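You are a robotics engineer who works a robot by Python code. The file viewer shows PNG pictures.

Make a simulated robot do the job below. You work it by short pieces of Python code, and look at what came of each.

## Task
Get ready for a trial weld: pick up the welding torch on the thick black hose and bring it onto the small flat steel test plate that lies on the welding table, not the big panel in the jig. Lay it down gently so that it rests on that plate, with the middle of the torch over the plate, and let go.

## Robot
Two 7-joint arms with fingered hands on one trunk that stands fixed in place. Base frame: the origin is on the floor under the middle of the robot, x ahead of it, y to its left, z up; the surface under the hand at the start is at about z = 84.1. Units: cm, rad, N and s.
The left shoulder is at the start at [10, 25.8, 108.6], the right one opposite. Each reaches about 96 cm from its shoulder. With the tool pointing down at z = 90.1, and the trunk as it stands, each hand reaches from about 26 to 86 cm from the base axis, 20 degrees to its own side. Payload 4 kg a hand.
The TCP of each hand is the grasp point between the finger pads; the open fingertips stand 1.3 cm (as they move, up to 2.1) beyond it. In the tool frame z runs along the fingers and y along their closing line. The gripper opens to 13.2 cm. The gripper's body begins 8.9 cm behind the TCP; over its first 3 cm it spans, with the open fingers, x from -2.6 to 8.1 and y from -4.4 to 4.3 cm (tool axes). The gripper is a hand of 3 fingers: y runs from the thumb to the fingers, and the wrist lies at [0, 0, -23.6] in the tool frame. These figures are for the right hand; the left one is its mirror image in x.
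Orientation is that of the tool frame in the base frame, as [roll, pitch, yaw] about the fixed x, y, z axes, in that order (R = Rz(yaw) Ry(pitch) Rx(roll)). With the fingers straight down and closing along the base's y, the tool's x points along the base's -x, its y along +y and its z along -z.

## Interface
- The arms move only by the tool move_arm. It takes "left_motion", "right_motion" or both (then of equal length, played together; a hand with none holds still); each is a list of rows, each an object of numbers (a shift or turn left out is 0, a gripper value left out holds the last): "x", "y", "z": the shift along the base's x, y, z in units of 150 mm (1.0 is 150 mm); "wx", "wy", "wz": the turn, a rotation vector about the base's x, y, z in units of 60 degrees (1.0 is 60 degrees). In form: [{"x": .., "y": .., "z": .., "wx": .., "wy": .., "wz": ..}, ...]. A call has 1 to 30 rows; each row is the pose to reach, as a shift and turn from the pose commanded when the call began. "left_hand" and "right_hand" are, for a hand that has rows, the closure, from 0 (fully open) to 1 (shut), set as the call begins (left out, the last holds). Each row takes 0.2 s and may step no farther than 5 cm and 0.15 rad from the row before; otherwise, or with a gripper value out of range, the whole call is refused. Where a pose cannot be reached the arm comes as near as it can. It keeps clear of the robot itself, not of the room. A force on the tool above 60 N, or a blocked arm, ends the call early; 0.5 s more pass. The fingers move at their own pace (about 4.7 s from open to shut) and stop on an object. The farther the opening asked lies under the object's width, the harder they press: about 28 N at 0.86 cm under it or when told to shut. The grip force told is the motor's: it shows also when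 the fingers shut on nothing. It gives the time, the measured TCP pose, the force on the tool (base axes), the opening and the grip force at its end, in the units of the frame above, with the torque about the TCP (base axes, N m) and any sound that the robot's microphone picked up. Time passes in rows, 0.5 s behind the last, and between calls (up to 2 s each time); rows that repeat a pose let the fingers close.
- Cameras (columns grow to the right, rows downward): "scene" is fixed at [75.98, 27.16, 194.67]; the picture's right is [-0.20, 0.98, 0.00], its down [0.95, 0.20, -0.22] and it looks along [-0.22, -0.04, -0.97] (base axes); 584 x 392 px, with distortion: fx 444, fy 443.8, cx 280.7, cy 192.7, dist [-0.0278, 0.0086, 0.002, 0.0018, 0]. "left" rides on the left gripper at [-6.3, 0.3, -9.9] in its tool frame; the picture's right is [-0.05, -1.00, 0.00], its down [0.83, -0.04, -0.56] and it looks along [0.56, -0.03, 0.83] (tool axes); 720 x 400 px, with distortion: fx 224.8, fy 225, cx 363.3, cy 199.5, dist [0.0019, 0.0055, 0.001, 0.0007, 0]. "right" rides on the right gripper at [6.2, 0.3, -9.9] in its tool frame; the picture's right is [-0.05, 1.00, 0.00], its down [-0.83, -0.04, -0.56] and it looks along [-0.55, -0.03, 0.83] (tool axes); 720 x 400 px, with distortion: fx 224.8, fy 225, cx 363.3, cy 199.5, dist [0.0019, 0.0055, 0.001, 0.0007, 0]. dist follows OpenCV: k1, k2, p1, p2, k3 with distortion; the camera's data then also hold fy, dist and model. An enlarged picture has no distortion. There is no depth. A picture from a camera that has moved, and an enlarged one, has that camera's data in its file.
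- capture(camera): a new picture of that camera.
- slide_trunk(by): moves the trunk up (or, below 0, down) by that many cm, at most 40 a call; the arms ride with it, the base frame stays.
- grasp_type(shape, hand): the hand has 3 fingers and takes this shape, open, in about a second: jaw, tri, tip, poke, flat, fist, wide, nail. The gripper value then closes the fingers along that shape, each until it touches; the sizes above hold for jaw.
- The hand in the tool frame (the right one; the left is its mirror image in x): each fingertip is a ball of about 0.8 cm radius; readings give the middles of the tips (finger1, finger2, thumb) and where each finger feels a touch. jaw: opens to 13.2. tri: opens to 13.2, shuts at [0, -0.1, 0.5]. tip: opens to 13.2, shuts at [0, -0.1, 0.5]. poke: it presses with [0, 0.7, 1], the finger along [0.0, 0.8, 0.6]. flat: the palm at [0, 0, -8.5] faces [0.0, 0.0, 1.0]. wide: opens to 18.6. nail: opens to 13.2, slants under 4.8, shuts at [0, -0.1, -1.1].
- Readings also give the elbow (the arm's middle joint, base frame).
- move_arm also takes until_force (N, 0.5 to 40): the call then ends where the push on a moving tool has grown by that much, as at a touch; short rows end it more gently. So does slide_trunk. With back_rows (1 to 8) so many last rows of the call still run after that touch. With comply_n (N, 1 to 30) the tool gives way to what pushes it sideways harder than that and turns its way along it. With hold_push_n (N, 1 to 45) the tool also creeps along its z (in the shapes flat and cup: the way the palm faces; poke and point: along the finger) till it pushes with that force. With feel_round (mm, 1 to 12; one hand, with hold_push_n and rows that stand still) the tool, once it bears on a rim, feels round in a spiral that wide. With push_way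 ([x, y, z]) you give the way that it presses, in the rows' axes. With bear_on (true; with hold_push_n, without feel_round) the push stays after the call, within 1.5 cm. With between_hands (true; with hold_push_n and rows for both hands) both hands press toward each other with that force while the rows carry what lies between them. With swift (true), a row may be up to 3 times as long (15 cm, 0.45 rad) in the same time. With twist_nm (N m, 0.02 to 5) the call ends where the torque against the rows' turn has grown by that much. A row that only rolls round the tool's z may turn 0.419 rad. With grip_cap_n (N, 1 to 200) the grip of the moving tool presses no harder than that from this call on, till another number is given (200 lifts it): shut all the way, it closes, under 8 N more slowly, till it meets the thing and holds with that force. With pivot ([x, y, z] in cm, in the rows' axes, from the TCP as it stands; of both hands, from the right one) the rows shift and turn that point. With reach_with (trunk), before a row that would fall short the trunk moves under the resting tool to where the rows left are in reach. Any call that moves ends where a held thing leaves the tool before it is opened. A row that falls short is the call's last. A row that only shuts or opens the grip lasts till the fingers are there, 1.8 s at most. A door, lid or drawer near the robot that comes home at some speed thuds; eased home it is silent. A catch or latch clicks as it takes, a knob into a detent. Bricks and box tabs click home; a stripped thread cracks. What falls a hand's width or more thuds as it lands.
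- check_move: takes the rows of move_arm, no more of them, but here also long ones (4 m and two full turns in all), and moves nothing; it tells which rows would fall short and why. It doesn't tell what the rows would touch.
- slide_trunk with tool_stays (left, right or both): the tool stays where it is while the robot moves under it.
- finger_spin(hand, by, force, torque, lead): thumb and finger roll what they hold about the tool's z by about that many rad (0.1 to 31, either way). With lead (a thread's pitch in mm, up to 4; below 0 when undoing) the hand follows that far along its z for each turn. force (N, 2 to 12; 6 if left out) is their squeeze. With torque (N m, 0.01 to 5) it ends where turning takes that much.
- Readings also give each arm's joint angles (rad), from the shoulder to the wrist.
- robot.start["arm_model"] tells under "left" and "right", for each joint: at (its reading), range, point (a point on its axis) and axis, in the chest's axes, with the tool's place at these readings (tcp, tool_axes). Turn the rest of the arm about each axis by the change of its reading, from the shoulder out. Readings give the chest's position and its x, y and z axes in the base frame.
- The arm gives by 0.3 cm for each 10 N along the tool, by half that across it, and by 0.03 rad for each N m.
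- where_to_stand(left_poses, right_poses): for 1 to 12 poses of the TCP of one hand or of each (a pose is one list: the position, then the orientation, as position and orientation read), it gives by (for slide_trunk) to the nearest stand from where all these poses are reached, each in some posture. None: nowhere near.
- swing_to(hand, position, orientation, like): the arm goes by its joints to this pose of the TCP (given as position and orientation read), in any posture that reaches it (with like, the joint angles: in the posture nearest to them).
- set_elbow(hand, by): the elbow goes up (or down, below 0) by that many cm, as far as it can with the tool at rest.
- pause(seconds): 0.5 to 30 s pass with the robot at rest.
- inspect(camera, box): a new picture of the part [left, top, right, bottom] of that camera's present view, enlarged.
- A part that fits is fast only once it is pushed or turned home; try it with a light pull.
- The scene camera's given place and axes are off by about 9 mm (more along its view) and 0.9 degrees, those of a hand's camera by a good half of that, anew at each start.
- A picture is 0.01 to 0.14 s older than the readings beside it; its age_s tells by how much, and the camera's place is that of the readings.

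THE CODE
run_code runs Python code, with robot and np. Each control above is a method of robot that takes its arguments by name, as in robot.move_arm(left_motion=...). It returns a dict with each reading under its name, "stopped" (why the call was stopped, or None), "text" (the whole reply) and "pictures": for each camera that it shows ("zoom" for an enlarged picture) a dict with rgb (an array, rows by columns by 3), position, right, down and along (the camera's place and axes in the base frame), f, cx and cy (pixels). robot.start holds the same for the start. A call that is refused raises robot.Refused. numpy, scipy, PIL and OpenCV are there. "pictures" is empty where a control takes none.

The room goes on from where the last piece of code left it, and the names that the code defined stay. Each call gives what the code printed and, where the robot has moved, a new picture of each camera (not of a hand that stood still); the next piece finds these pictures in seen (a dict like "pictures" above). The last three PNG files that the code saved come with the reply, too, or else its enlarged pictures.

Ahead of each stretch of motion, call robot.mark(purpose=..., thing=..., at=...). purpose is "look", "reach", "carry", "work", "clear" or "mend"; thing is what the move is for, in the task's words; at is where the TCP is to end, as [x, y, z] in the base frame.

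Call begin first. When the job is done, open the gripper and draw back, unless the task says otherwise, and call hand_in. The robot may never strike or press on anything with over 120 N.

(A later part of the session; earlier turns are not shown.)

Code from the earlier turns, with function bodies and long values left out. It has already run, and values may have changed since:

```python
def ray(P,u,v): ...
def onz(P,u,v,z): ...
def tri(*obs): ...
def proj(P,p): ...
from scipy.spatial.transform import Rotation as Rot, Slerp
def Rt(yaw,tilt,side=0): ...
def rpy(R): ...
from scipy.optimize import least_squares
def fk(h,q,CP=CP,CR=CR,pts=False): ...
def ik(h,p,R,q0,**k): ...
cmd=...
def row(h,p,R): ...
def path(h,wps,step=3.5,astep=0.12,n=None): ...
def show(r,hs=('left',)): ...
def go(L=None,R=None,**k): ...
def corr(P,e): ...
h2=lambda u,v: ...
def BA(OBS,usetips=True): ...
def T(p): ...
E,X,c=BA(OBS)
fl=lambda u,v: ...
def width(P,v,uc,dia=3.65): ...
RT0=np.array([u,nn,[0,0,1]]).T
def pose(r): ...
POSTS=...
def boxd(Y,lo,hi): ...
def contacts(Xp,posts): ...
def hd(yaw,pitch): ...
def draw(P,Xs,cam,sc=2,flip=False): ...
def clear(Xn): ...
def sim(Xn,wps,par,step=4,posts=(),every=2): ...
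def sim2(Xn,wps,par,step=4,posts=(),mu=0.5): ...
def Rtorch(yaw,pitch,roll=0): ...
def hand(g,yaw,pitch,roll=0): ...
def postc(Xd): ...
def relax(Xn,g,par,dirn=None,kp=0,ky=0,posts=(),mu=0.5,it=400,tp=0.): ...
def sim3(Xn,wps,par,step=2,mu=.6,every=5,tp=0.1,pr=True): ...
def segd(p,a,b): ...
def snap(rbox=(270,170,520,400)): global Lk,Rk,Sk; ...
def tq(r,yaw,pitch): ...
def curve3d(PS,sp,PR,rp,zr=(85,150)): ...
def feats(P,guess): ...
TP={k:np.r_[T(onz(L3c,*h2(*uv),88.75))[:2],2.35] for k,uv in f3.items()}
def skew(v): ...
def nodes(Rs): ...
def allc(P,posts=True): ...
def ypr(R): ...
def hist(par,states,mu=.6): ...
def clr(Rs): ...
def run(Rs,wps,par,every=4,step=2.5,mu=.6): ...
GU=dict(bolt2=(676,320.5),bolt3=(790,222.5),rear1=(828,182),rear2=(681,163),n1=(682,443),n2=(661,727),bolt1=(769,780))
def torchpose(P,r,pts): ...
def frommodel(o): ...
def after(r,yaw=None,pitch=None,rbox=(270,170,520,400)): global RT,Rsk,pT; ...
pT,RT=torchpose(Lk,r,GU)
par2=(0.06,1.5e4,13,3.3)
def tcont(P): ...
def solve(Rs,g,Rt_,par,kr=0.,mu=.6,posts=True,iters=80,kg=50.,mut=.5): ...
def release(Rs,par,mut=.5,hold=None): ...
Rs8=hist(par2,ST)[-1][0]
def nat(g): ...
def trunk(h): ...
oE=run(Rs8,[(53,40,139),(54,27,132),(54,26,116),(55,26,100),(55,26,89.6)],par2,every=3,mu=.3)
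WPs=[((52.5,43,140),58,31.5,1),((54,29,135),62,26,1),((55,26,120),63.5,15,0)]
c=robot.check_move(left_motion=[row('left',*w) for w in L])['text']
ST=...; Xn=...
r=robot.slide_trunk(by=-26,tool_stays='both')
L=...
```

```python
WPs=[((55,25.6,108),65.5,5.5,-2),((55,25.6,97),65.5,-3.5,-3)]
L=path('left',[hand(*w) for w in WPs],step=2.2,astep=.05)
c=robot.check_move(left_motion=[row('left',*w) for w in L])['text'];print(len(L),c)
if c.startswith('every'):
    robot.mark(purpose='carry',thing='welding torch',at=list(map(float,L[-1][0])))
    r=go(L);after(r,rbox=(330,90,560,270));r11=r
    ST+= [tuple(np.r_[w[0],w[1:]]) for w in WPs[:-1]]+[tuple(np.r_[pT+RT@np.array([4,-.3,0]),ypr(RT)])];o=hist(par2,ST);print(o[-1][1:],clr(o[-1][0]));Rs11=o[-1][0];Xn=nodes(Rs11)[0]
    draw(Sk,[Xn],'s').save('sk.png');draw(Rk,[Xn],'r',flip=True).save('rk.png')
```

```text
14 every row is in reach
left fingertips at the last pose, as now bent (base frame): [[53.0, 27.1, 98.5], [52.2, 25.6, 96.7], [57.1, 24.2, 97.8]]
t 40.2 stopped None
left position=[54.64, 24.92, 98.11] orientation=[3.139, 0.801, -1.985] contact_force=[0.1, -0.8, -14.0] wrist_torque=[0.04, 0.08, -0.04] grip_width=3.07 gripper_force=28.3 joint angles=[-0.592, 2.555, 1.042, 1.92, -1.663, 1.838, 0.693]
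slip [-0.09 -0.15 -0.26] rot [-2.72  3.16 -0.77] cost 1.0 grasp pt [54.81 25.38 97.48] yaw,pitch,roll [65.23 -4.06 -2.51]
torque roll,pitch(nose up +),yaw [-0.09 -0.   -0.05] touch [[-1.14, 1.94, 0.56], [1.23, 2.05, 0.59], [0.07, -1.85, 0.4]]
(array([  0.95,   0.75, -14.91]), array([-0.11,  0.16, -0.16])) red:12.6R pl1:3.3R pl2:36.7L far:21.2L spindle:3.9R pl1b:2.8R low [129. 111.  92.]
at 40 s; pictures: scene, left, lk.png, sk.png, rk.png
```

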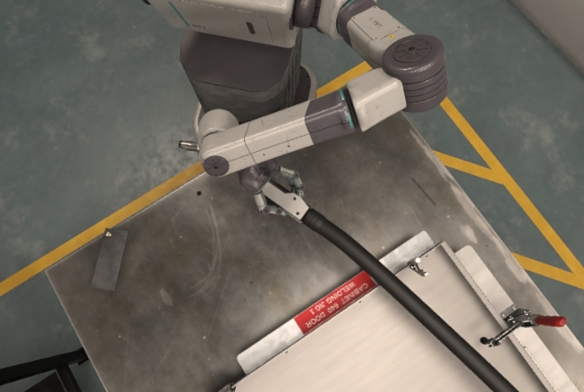

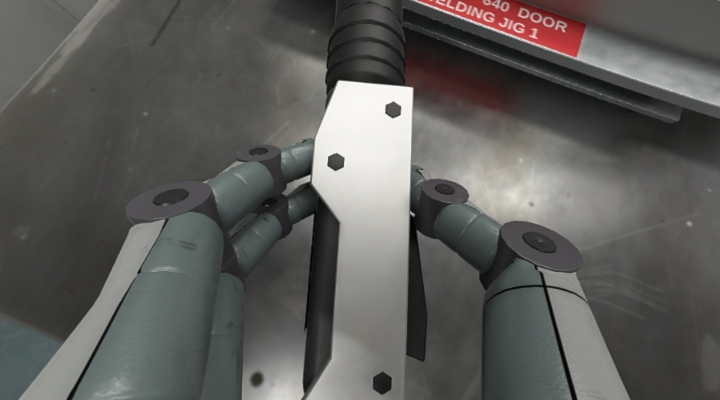

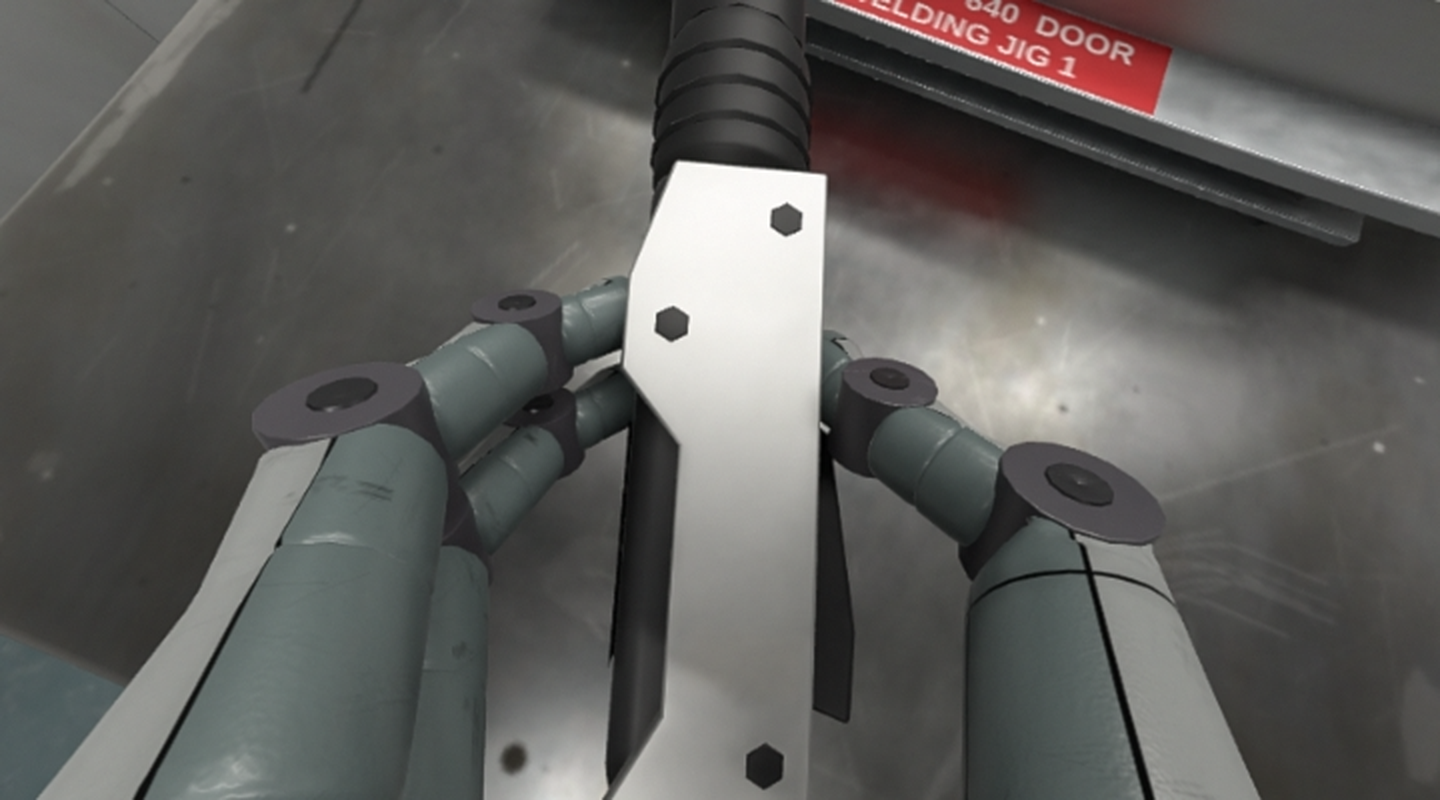

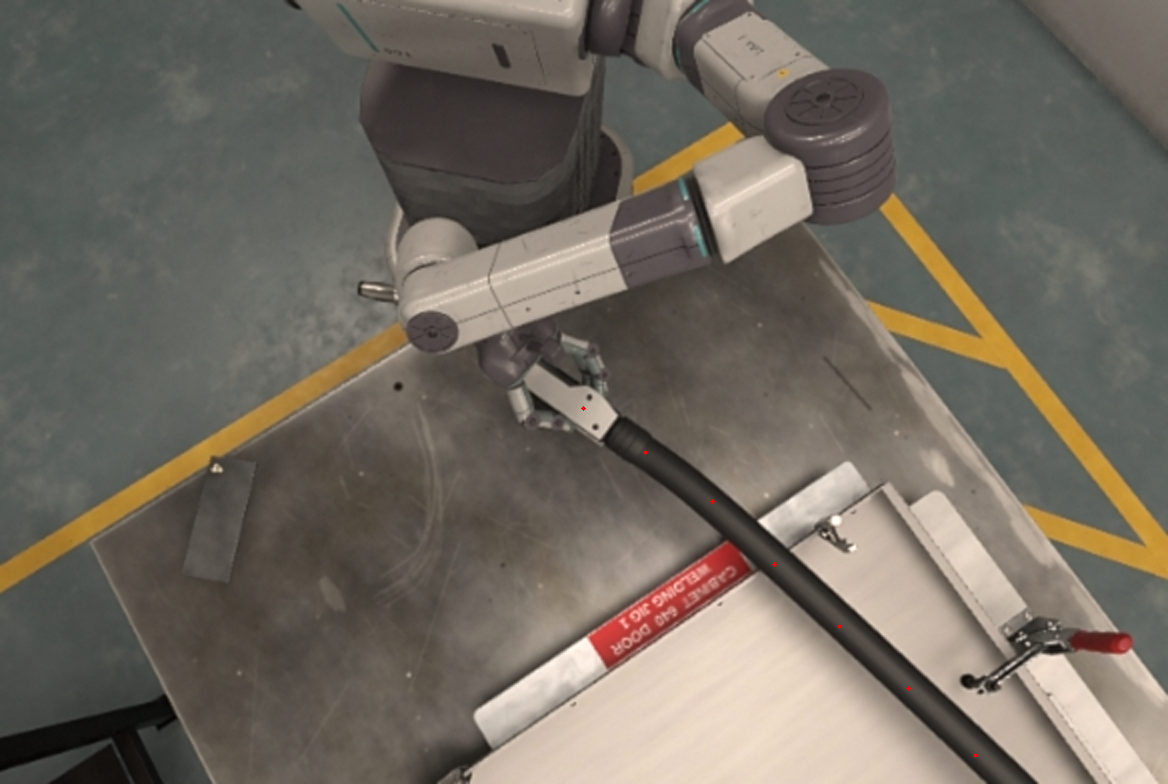

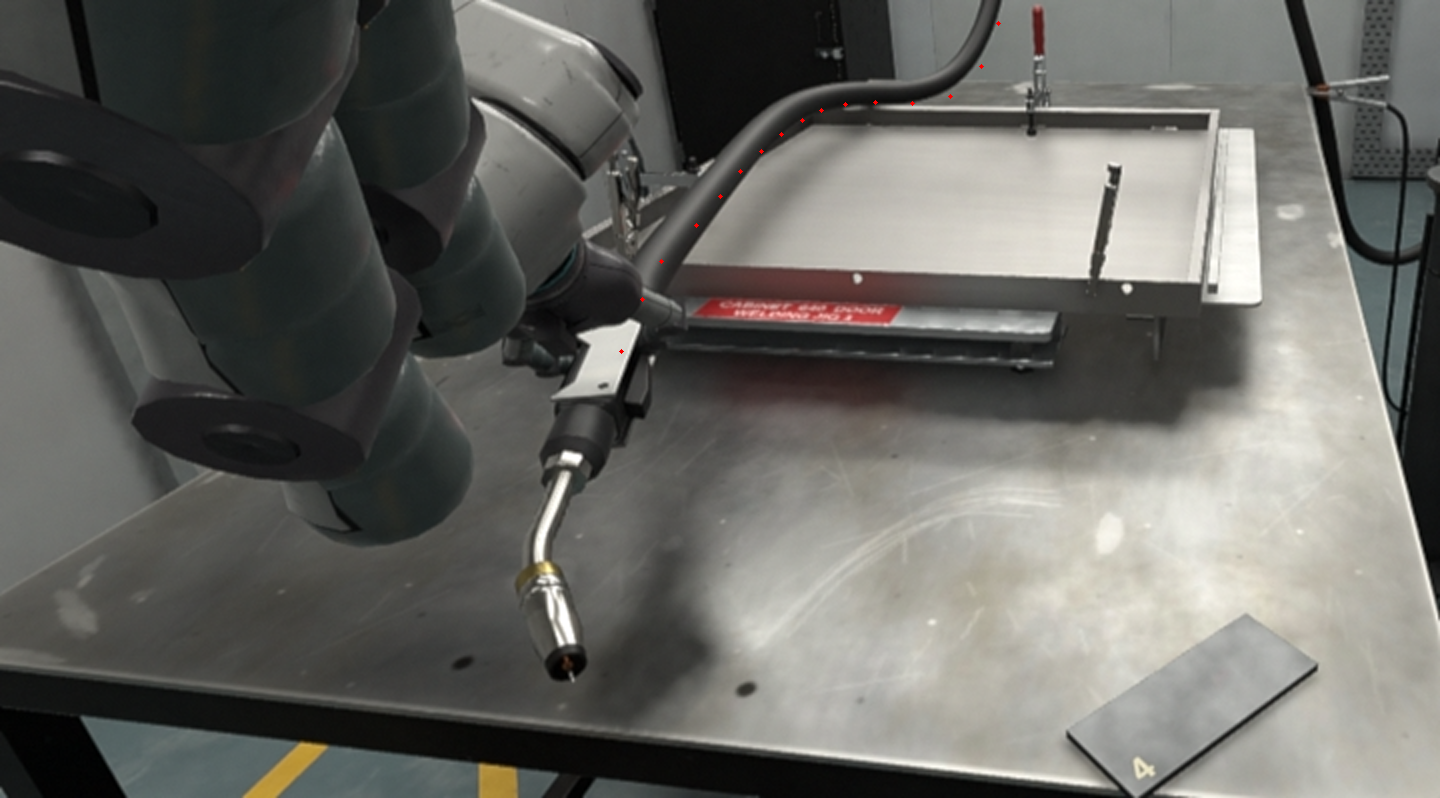

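```python
Zs=robot.inspect(camera='scene',box=[150,110,350,240])['pictures']['zoom']
NZ=np.array([(35.24,3.67,0),(34.1,3.1,0),(27.5,.6,0),(19.3,-.3,0),(12.07,.72,2.35)])
draw(Zs,[pT+NZ@RT.T],'s').save('zs.png');draw(Rk,[pT+NZ@RT.T],'r',flip=True).save('rk.png')
oo=run(Rs11,[(55,25.7,93),(55.1,25.9,88)],par2,every=1,step=.6,mu=.4)
```

```text
[55. 25. 97.] [  1.    1.2 -14.7] [63. -3. -6.] red:13.1R pl1:3.9R pl2:36.3L far:21.8L spindle:4.4R pl1b:3.4R low [129. 111.  92.]
[55. 25. 96.] [  0.9   1.  -14.7] [63. -3. -7.] red:13.1R pl1:3.9R pl2:36.3L far:21.8L spindle:4.4R pl1b:3.4R low [129. 111.  92.]
[55. 26. 96.] [  0.8   0.8 -14.7] [63. -4. -7.] red:13.1R pl1:3.9R pl2:36.3L far:21.9L spindle:4.4R pl1b:3.3R low [129. 111.  92.]
[55. 26. 95.] [  0.7   0.6 -14.7] [64. -4. -7.] red:13.1R pl1:3.9R pl2:36.4L far:21.9L spindle:4.3R pl1b:3.3R low [129. 111.  92.]
[55. 26. 95.] [  0.7   0.7 -14.4] [63. -5. -7.] red:13.1R pl1:3.9R pl2:36.3L far:21.9L spindle:4.4R pl1b:3.3R low [129. 111.  92.]
[55. 26. 94.] [  0.9   0.9 -14. ] [63. -6. -7.] red:13.1R pl1:3.9R pl2:36.3L far:21.9L spindle:4.4R pl1b:3.3R low [129. 111.  91.]
[55. 26. 94.] [  1.1   1.3 -13.6] [63. -8. -7.] red:13.1R pl1:3.9R pl2:36.3L far:22.0L spindle:4.4R pl1b:3.4R low [129. 111.  91.]
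[55. 26. 93.] [  1.4   1.8 -13.1] [63. -9. -8.] red:13.2R pl1:4.0R pl2:36.3L far:22.0L spindle:4.5R pl1b:3.4R low [129. 111.  91.]
[55. 26. 92.] [  1.9   2.8 -12.5] [ 63. -10.  -8.] red:13.3R pl1:4.0R pl2:36.3L far:22.1L spindle:4.5R pl1b:3.4R low [129. 112.  91.]
[55. 26. 92.] [  2.4   3.7 -11.9] [ 63. -11.  -8.] red:13.3R pl1:4.0R pl2:36.3L far:22.1L spindle:4.6R pl1b:3.5R low [129. 112.  91.]
[55. 26. 91.] [  3.    4.6 -11.3] [ 63. -12.  -9.] red:13.4R pl1:4.1R pl2:36.2L far:22.2L spindle:4.7R pl1b:3.5R low [129. 112.  91.]
[55. 26. 91.] [  3.4   5.4 -10.6] [ 63. -13.  -9.] red:13.5R pl1:4.1R pl2:36.2L far:22.2L spindle:4.7R pl1b:3.6R low [128. 112.  91.]
[55. 26. 90.] [ 3.2  4.8 -5.7] [ 63. -13.  -7.] red:13.5R pl1:4.2R pl2:36.2L far:22.2L spindle:4.8R pl1b:3.6R low [128. 112.  91.]
[55. 26. 90.] [ 3.4  5.3 -0.2] [ 63. -12.  -4.] red:13.5R pl1:4.2R pl2:36.2L far:22.1L spindle:4.8R pl1b:3.7R low [128. 112.  91.]
[55. 26. 89.] [-0.3  0.7 -9.2] [ 63. -10.  -6.] red:13.2R pl1:4.0R pl2:36.2L far:22.1L spindle:4.5R pl1b:3.5R low [59. 34. 91.]
[55. 26. 89.] [-0.5  0.3 -5. ] [63. -9. -4.] red:13.3R pl1:4.0R pl2:36.2L far:22.1L spindle:4.5R pl1b:3.5R low [59. 34. 90.]
[55. 26. 88.] [-0.6  0.6 -0.2] [63. -8. -2.] red:13.3R pl1:4.0R pl2:36.2L far:22.2L spindle:4.6R pl1b:3.5R low [59. 34. 90.]
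at 40 s; pictures: zs.png, rk.png
```

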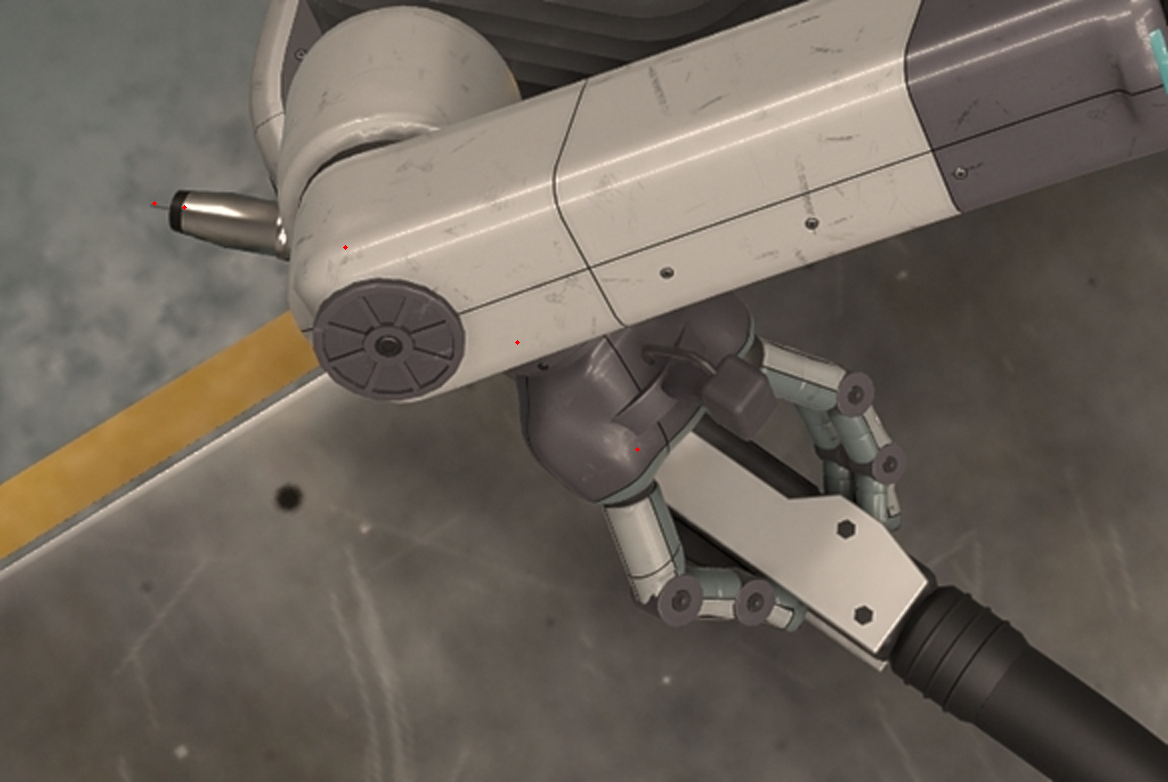

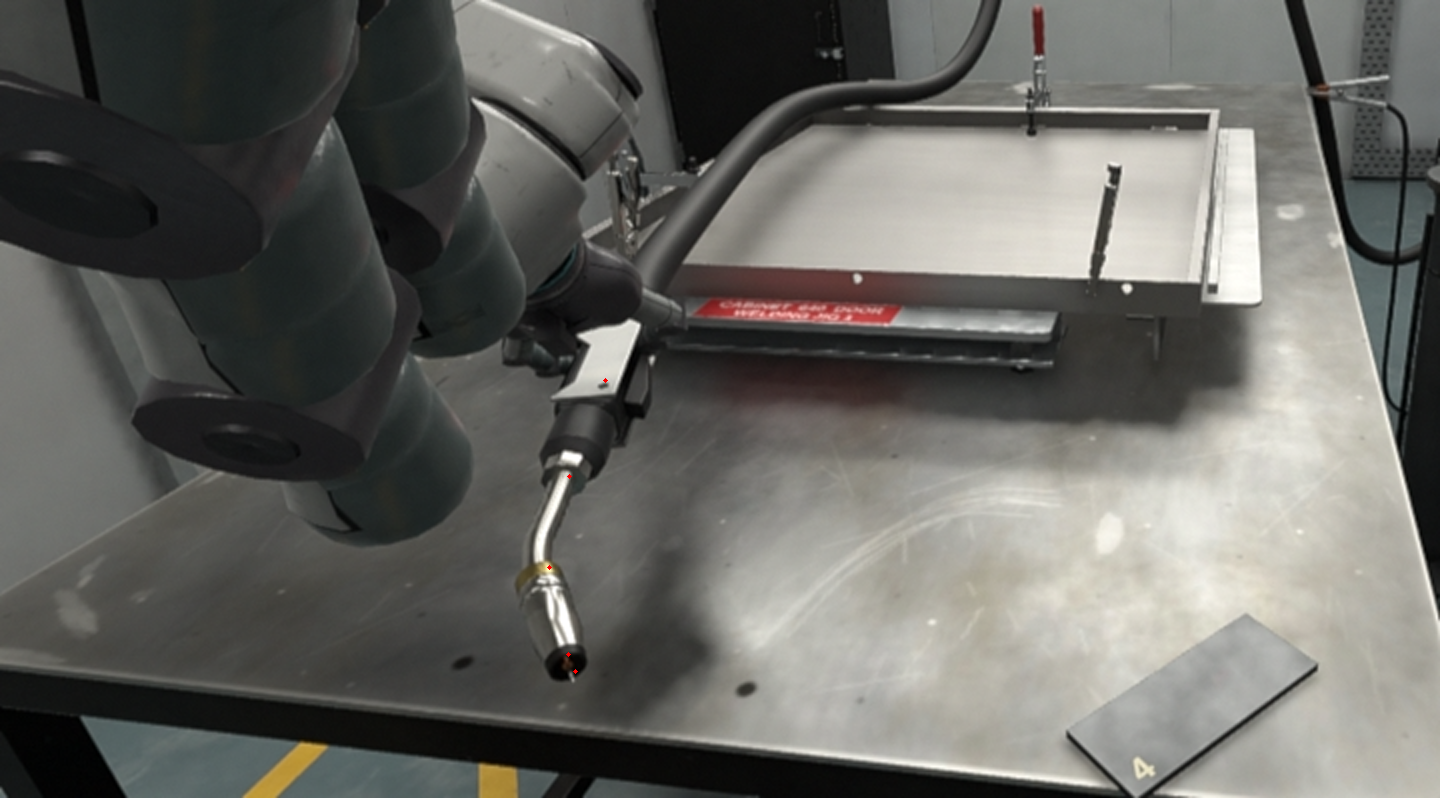

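```python
WPs=[((55.05,25.7,93),65,-7.5,-4),((55.15,26,90),64.5,-12,-4),((55.1,25.9,88.7),64.5,-9.8,-3),((55.05,25.8,87.3),64.5,-7,-2)]
L=path('left',[hand(*w) for w in WPs],step=.7,astep=.02)
c=robot.check_move(left_motion=[row('left',*w) for w in L])['text'];print(len(L),c)
if c.startswith('every'):
    robot.mark(purpose='carry',thing='welding torch',at=list(map(float,L[-1][0])))
    r=go(L,until_force=12.5);print(r['text'][:300]);after(r,rbox=(380,80,560,230));r12=r
    draw(Sk,[],'s').save('sk.png');draw(Rk,[],'r',flip=True).save('rk.png')
```

```text
19 every row is in reach
left fingertips at the last pose, as now bent (base frame): [[53.0, 27.2, 88.8], [52.3, 25.9, 86.9], [57.1, 24.3, 88.1]]
time_s: 44.2
left_position: [54.96, 25.12, 91.47]
left_orientation: [3.126, 0.95, -2.007]
left_contact_force: [0.1, 1.0, -2.0]
left_wrist_torque: [0.06, 0.05, 0.06]
left_grip_width: 3.12
left_gripper_force: 28.1
left_shape: jaw
left_fingertips: [[-1.27, 2.5, 0.57], [1.15, 2.57, 0.58], [0.01, -2.37, 
t 44.2 stopped stopped in row 14 (left hand): the force on the tool changed by as much as was asked; the commanded pose now lies on the row's line, as far along as the tool got
left position=[54.96, 25.12, 91.47] orientation=[3.126, 0.95, -2.007] contact_force=[0.1, 1.0, -2.0] wrist_torque=[0.06, 0.05, 0.06] grip_width=3.12 gripper_force=28.1 joint angles=[-0.937, 2.562, 1.192, 1.941, -1.981, 2.026, 0.78]
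slip [-0.1  -0.13 -0.25] rot [-1.87  2.98 -0.8 ] cost 4.4 grasp pt [55.19 25.66 90.93] yaw,pitch,roll [ 64.45 -12.42  -2.27]
torque roll,pitch(nose up +),yaw [-0.08 -0.03  0.04] touch [[-1.02, 1.98, 0.64], [1.21, 2.12, 0.61], [-0.03, -1.81, 0.37]]
at 44 s; pictures: scene, left, lk.png, sk.png, rk.png
```

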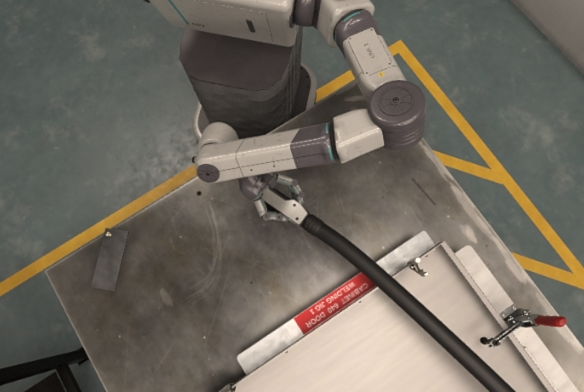

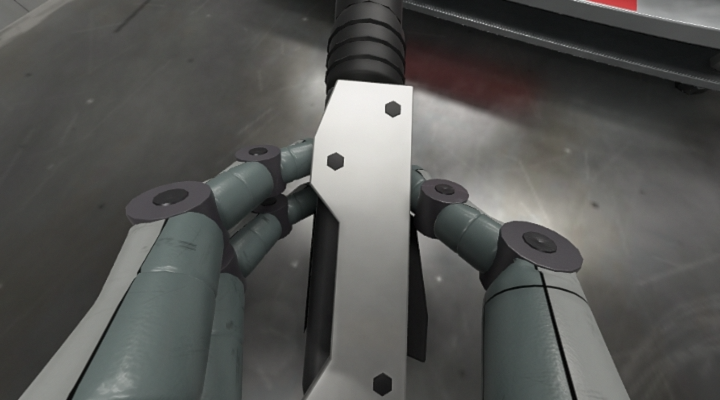

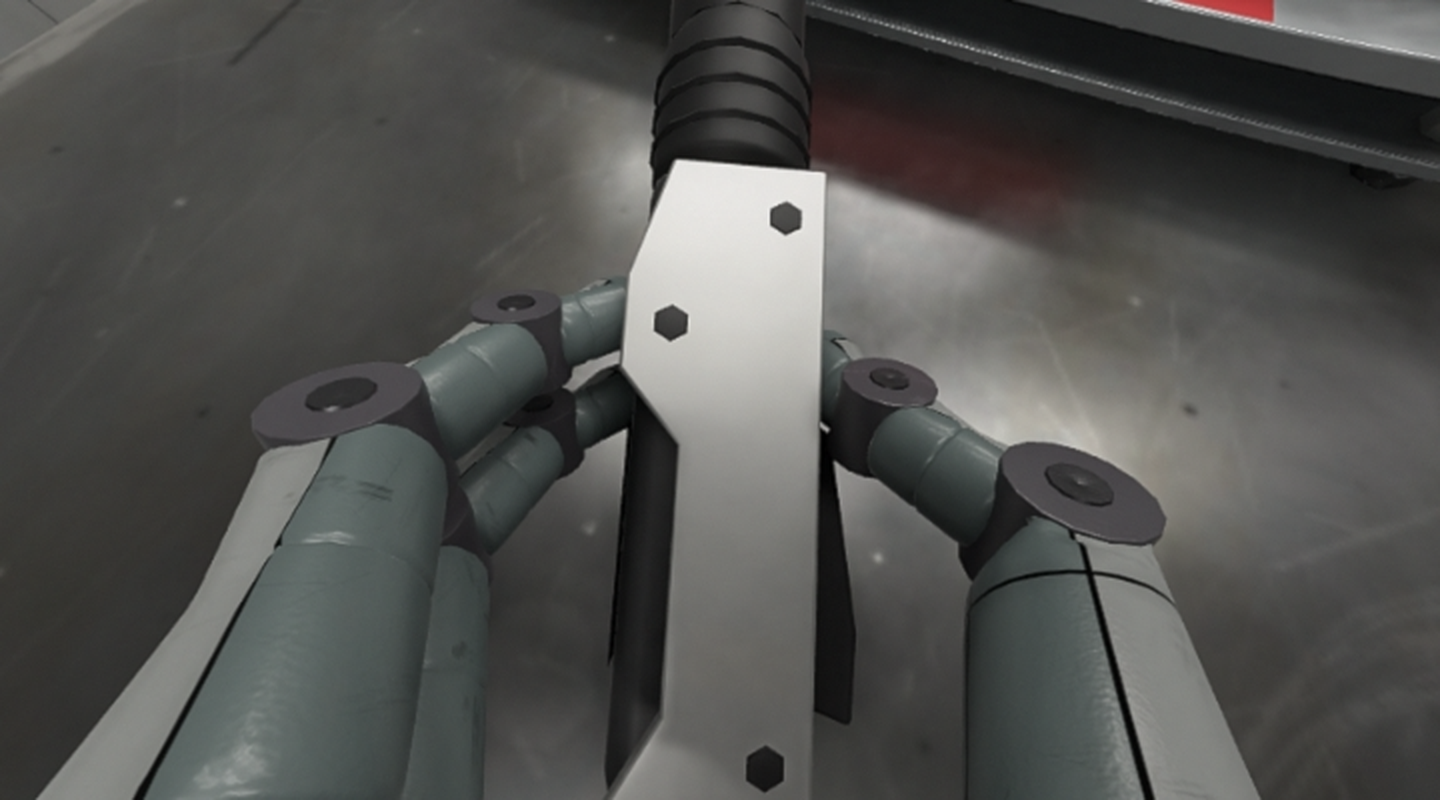

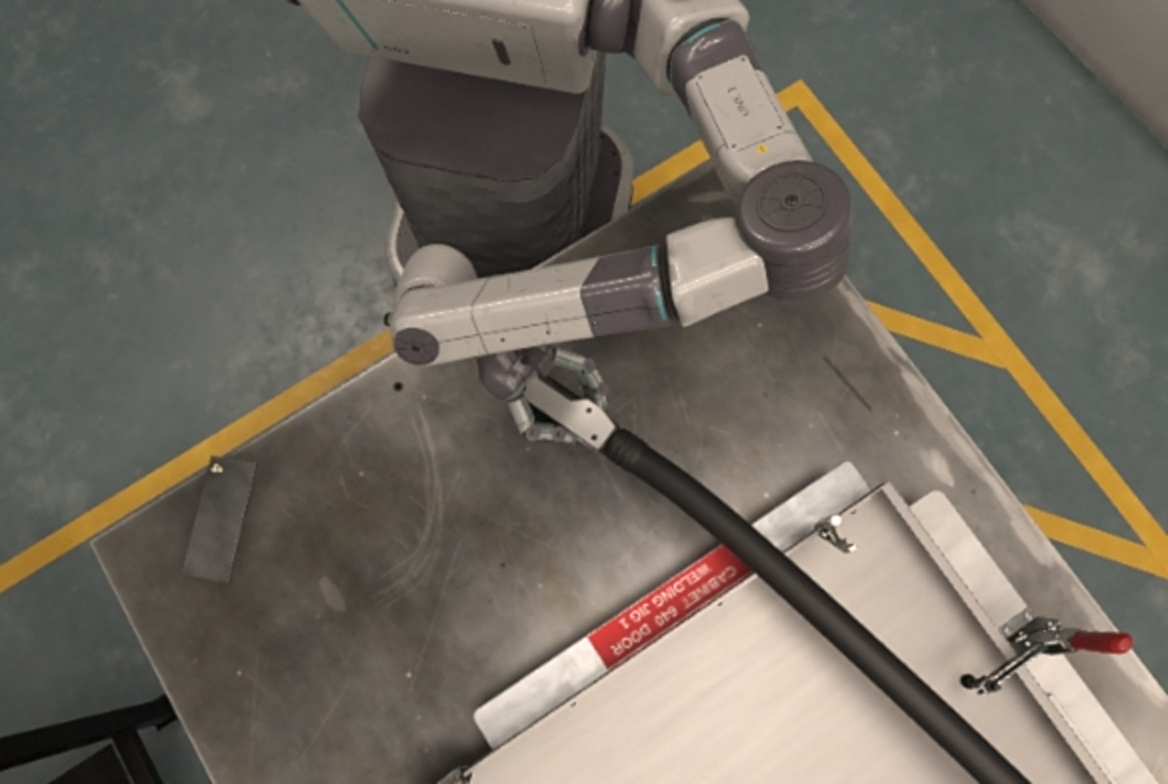

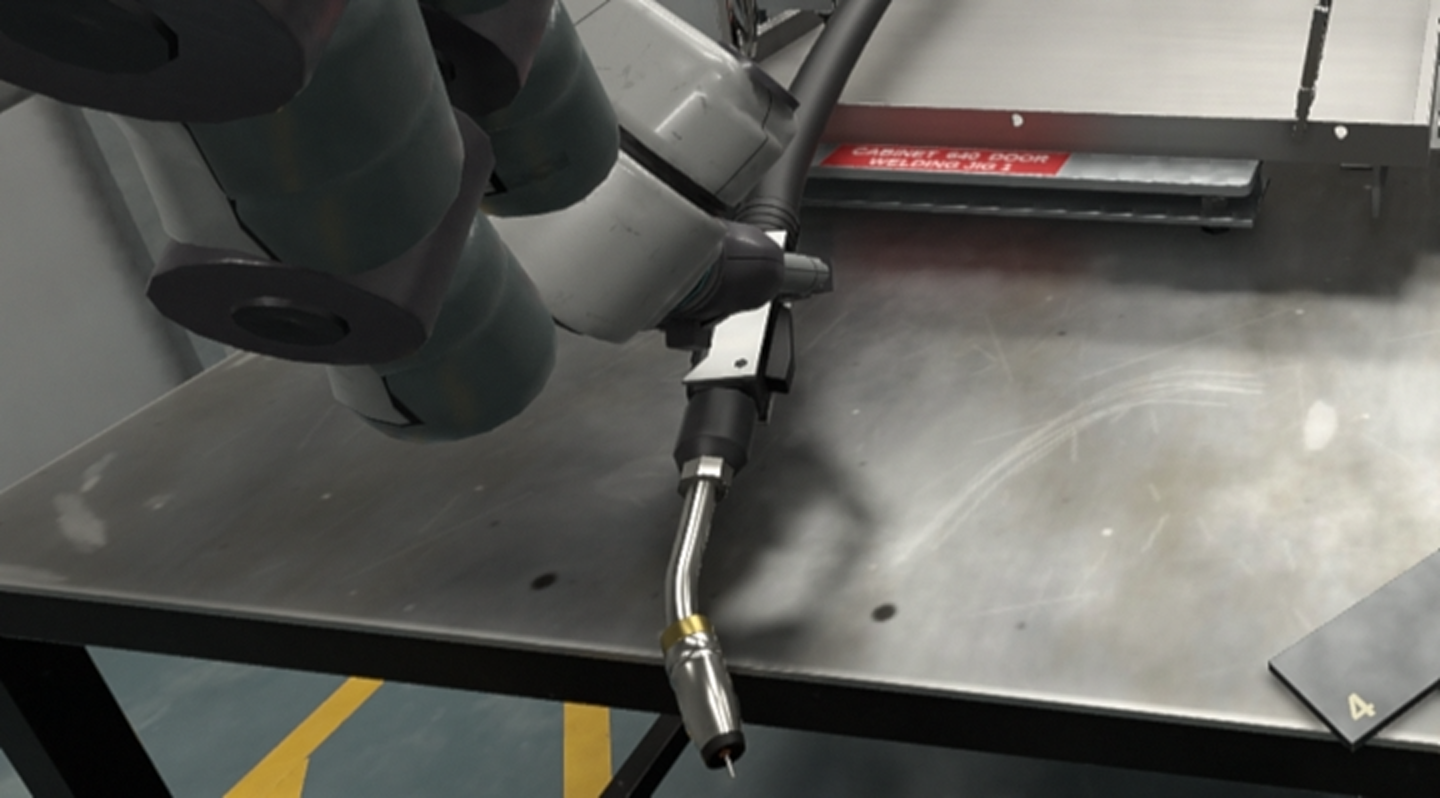

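```python
robot.mark(purpose='clear',thing='welding torch',at=[42,54,114])
r=go([cmd['left']],left_hand=0.45);after(r,rbox=(380,80,560,230));r13=r
draw(Rk,[],'r',flip=True).save('rk.png')
pl_,Rl_=cmd['left']
gR=pT+RT@np.array([4.0,-.3,0.4]);RR=RT@RT0.T@Rt(52.1,10);print(gR,RR[:,2])
preR=gR-11*RR[:,2]
L=path('left',[(pl_+[-1.5,0,8],Rt(65,48)),((47,42,110),Rt(75,22)),((42,56,114),Rt(85,5))],n=20);L+=[L[-1]]*6
R_=path('right',[((53,-8,112),Rt(61,27)),(preR,RR)],n=26)
print(robot.check_move(left_motion=[row('left',*w) for w in L],right_motion=[row('right',*w) for w in R_])['text'])
print(min(np.linalg.norm((a[0]-23.6*a[1][:,2])-(b[0]-23.6*b[1][:,2])) for a,b in zip(L,R_)))
```

```text
t 46.9 stopped None
left position=[54.99, 25.16, 91.36] orientation=[3.124, 0.937, -2.01] contact_force=[0.0, -0.5, -0.7] wrist_torque=[0.02, 0.08, 0.01] grip_width=7.24 gripper_force=0.0 joint angles=[-0.935, 2.557, 1.192, 1.939, -1.976, 2.014, 0.775]
slip [-0.08 -0.29 -0.36] rot [-5.38  2.16 -0.79] cost 5.5 grasp pt [55.07 25.76 90.7 ] yaw,pitch,roll [ 64.33 -10.82  -5.84]
torque roll,pitch(nose up +),yaw [-0.08  0.02 -0.01] touch None
[55.07 25.68 91.09] [ 0.06  0.36 -0.93]
every row is in reach
left fingertips at the last pose, as now bent (base frame): [[37.7, 57.7, 113.3], [37.5, 55.4, 113.2], [46.4, 55.8, 113.4]]
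right fingertips at the last pose, as now bent (base frame): [[47.0, 23.8, 101.3], [48.0, 25.8, 102.1], [61.0, 18.6, 100.3]]
44.63528359173088
at 47 s; pictures: scene, left, lk.png, rk.png
```

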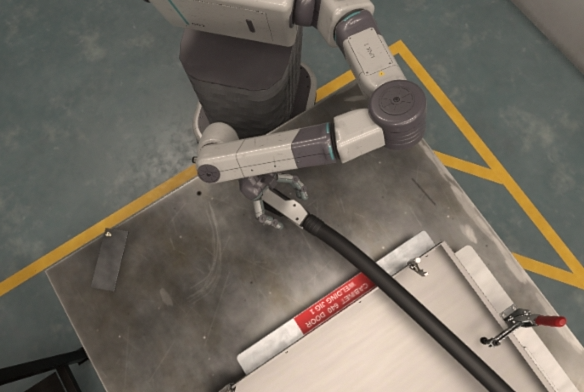

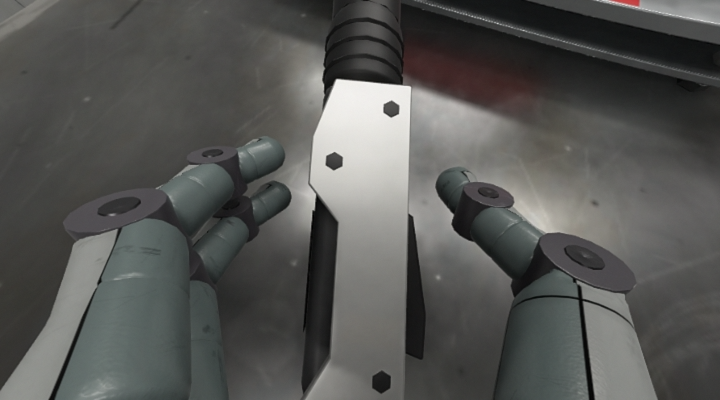

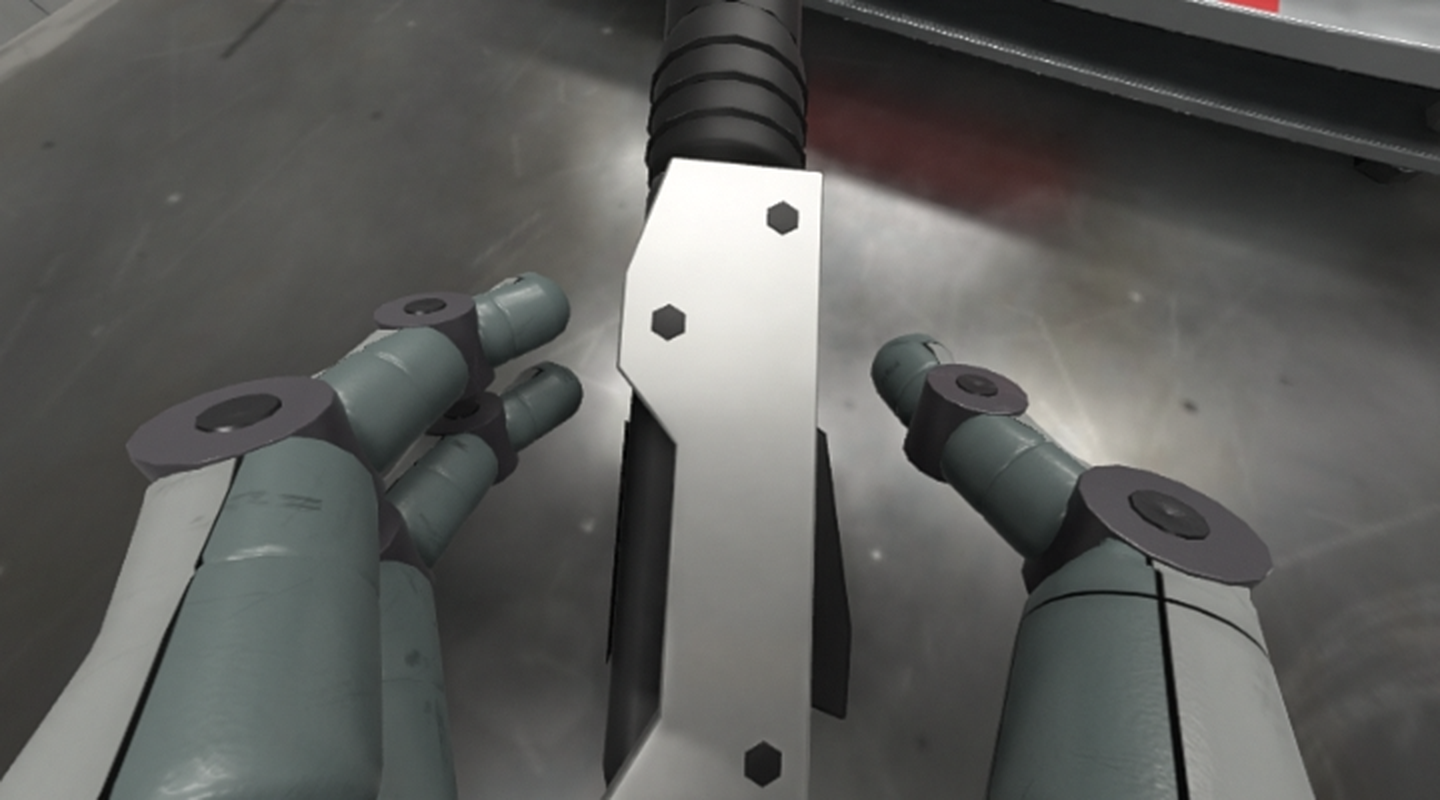

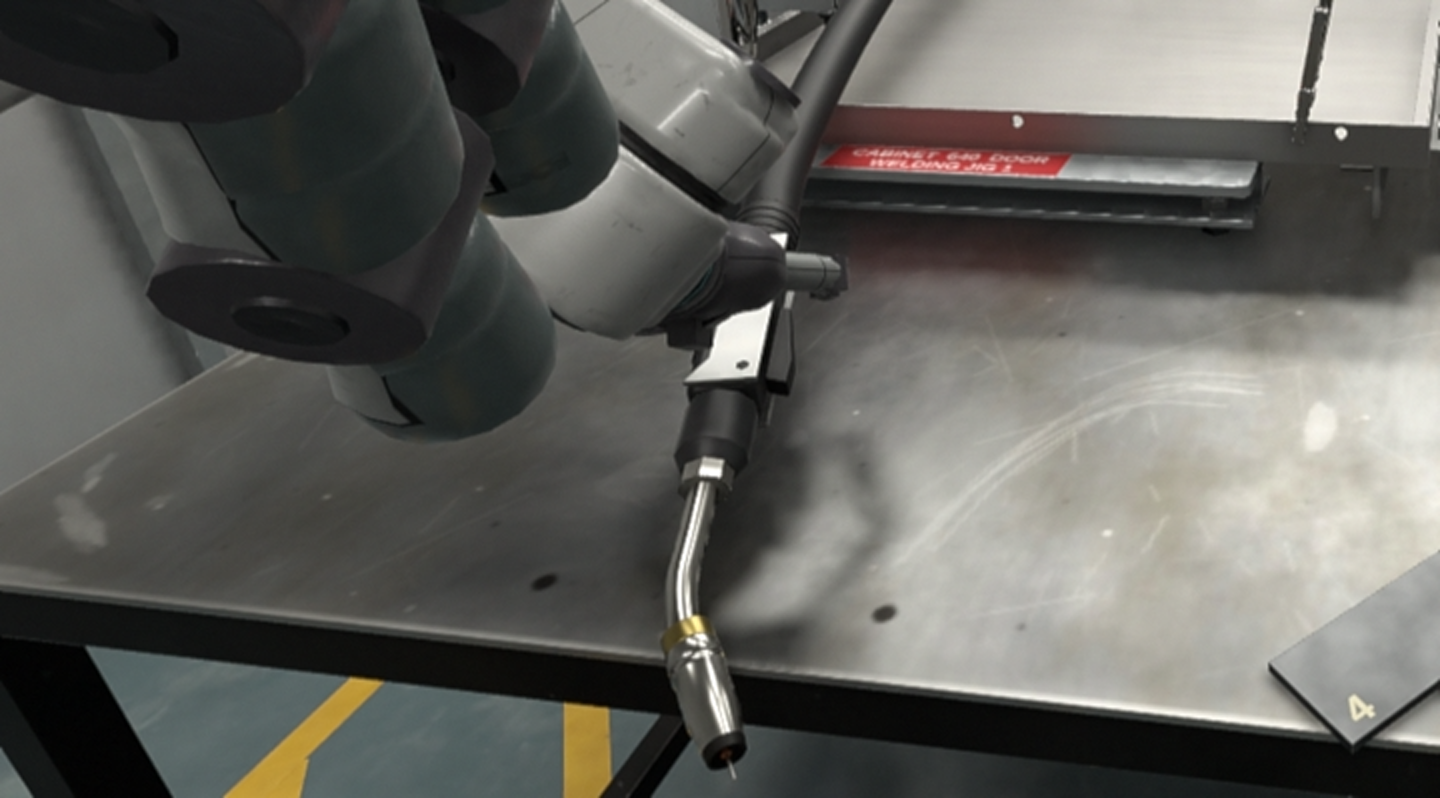

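```python
pT13,RT13=pT.copy(),RT.copy()
robot.mark(purpose='reach',thing='welding torch',at=list(map(float,preR)))
r=go(L,R_,right_hand=0.45);show(r,('left','right'));r14=r
R14=robot.capture(camera='right')['pictures']['right']
MP=np.array([TP[k] for k in ('bolt2','bolt3','rear1','rear2','n1','n2','bolt1')])
draw(R14,[pT+MP@RT.T],'r').save('r14.png')
S14=robot.inspect(camera='scene',box=[180,140,330,240])['pictures']['zoom'];draw(S14,[pT+MP@RT.T,pT+NZ@RT.T],'s').save('s14.png')
```

```text
t 53.1 stopped None
left position=[41.98, 56.01, 113.79] orientation=[-3.141, 0.076, -1.659] contact_force=[0.8, 0.7, 1.1] wrist_torque=[0.0, -0.01, 0.01] grip_width=7.24 gripper_force=0.0 joint angles=[0.681, 2.215, -0.22, 1.58, -1.042, 1.772, -0.232]
right position=[54.22, 21.57, 101.24] orientation=[3.042, 0.358, -2.031] contact_force=[0.1, 0.0, 0.1] wrist_torque=[-0.05, 0.0, -0.02] grip_width=7.27 gripper_force=0.1 joint angles=[2.094, 0.042, -1.443, 1.588, 1.749, -1.332, -1.114]
at 53 s; pictures: scene, right, left, r14.png, s14.png
```

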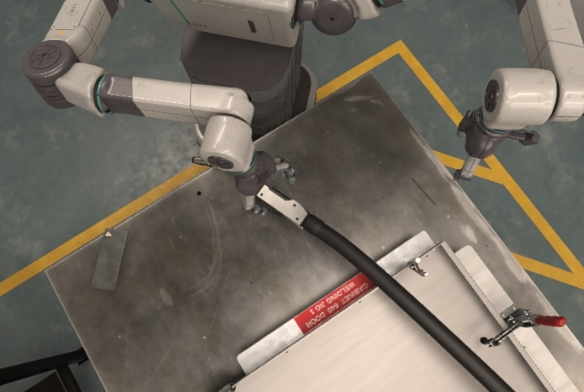

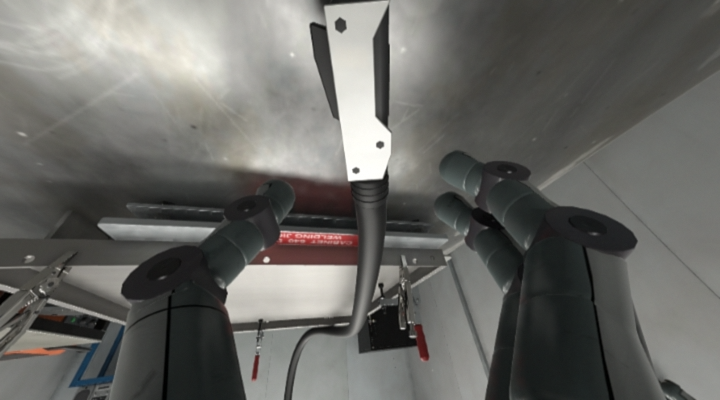

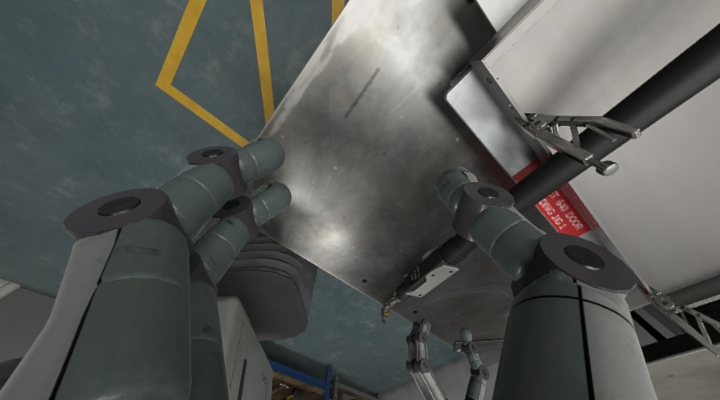

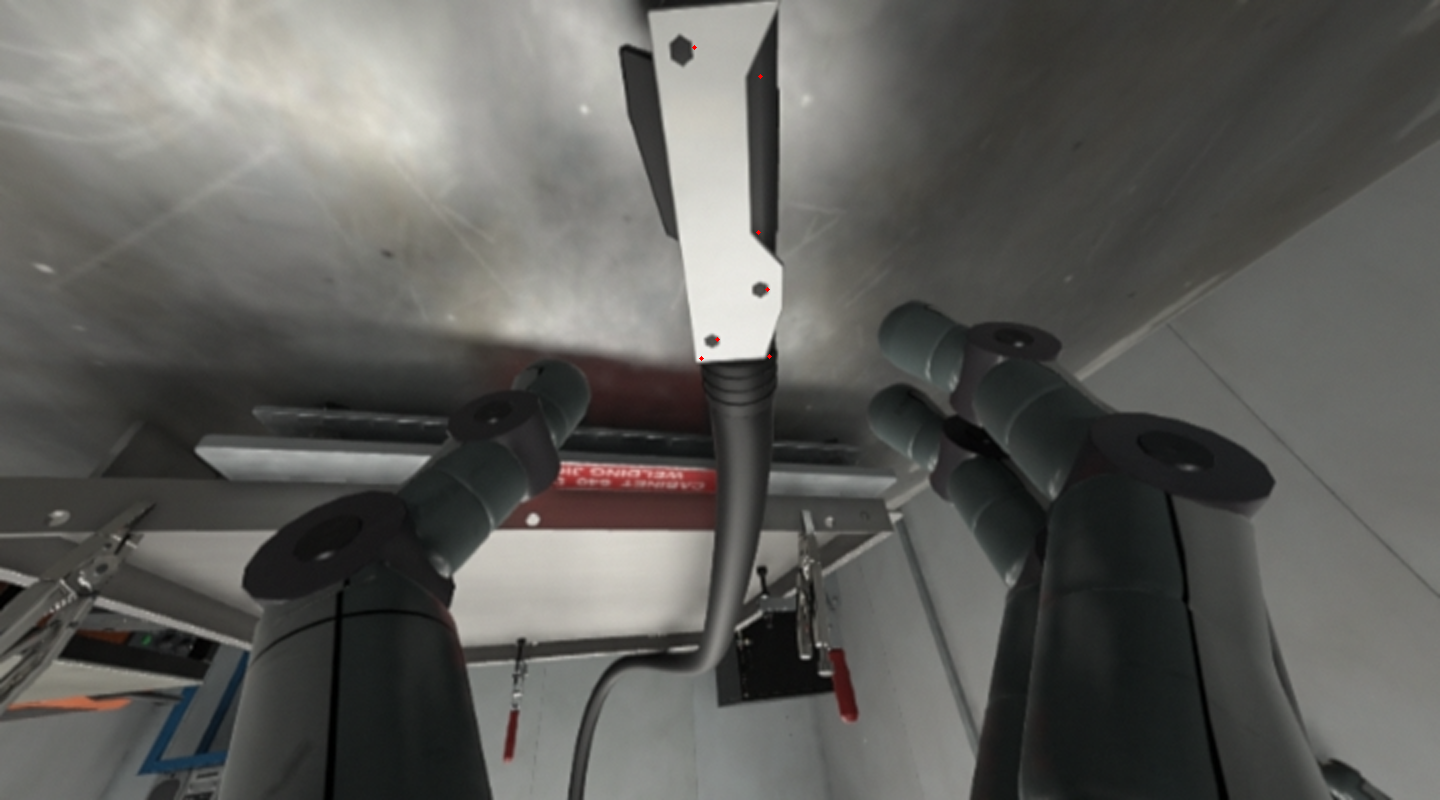

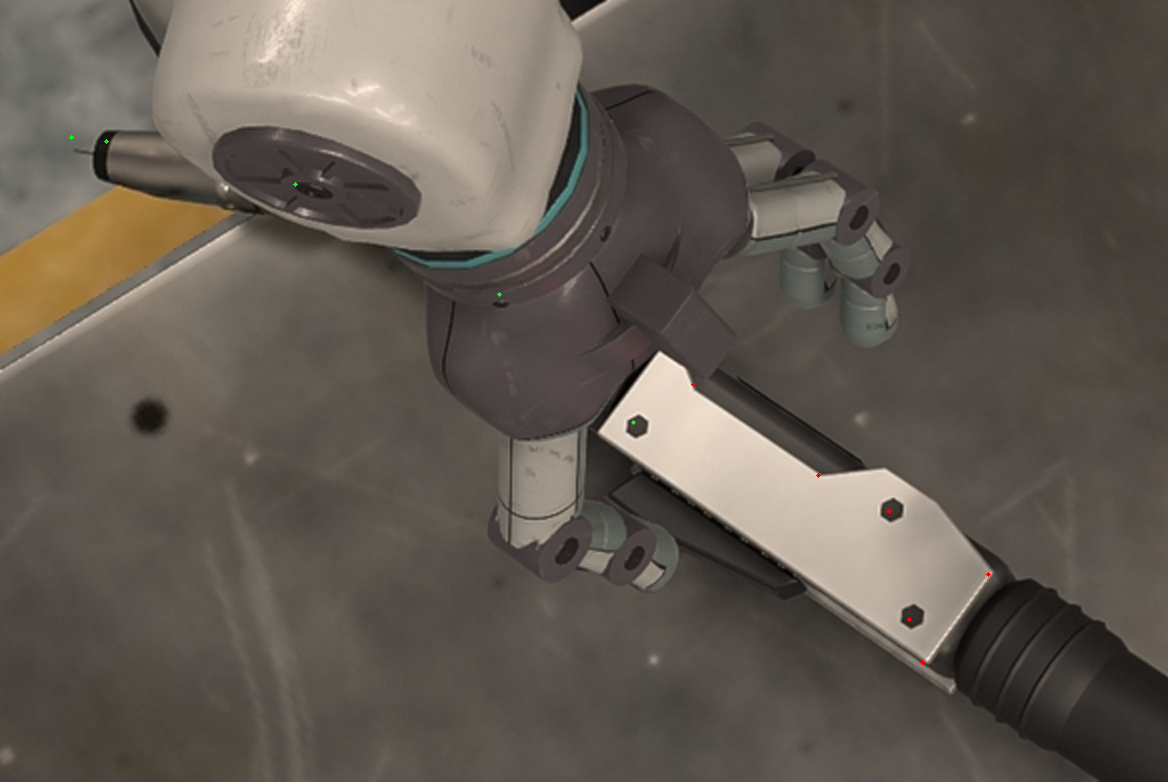

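```python
def posefit(obs,p0,R0):
    def mk(x): return p0+x[:3],R0@Rot.from_rotvec(x[3:]).as_matrix()
    def f(x):
        a,b=mk(x);return np.concatenate([proj(corr(P,E[c]),a+b@np.array(m))-h2(*uv) for c,P,m,uv in obs]+[x[3:4]*20])
    s=least_squares(f,np.zeros(6));a,b=mk(s.x);print('cost',round(s.cost,1),'grasp',a+b@[4,-.3,0],ypr(b));return a,b
KS=('bolt2','bolt3','rear1','rear2','n1','n2','bolt1')
obs=[('s',S14,TP[k],uv) for k,uv in zip(KS,[(892,509),(912,615),(925,661),(990,574),(819,476),(694,387),(637,426)])]+[('s',S14,NZ[0],(75,150))]
pT,RT=posefit(obs+[('r',R14,TP[k],uv) for k,uv in zip(KS,[(760,289.5),(712,341),(696,361),(766,358),(751,233),(747,79),(682,50)])],pT13,RT13)
pr,Rr=np.array(r['right_position']),Rot.from_euler('xyz',r['right_orientation']).as_matrix()
print([2*proj(corr(R14,E['r']),pr+Rr@np.array(t)) for t in r['right_fingertips']])
RT=Rtorch(64.7,-11.7,-5);gR=(pT+pT13)/2+RT@np.array([3.9,-.3,0.35]);RR=RT@RT0.T@Rt(52.1,10)
robot.mark(purpose='reach',thing='welding torch',at=list(map(float,gR)))
r=go(R=path('right',[(gR,RR)],step=2.0),right_hand=0.55);show(r,('right',));r15=r
R15=robot.capture(camera='right')['pictures']['right'];draw(R15,[],'r').save('r15.png')
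S15=robot.inspect(camera='scene',box=[230,170,330,240])['pictures']['zoom'];draw(S15,[],'s').save('s15.png')
L15=robot.inspect(camera='left',box=[370,220,500,330])['pictures']['zoom'];draw(L15,[],'l',flip=True).save('l15.png')
```

```text
cost 45.5 grasp [55.14 25.83 90.78] [ 64.83 -11.7   -6.77]
[array([920.24, 326.98]), array([906.6 , 408.32]), array([565.91, 386.77])]
t 55.0 stopped None
right position=[55.14, 25.65, 91.03] orientation=[3.05, 0.371, -2.032] contact_force=[-0.4, -0.1, -0.2] wrist_torque=[-0.01, 0.0, -0.01] grip_width=5.94 gripper_force=0.1 joint angles=[1.972, -0.061, -1.593, 1.513, 1.616, -1.175, -1.108]
at 55 s; pictures: scene, right, r15.png, s15.png, l15.png
```

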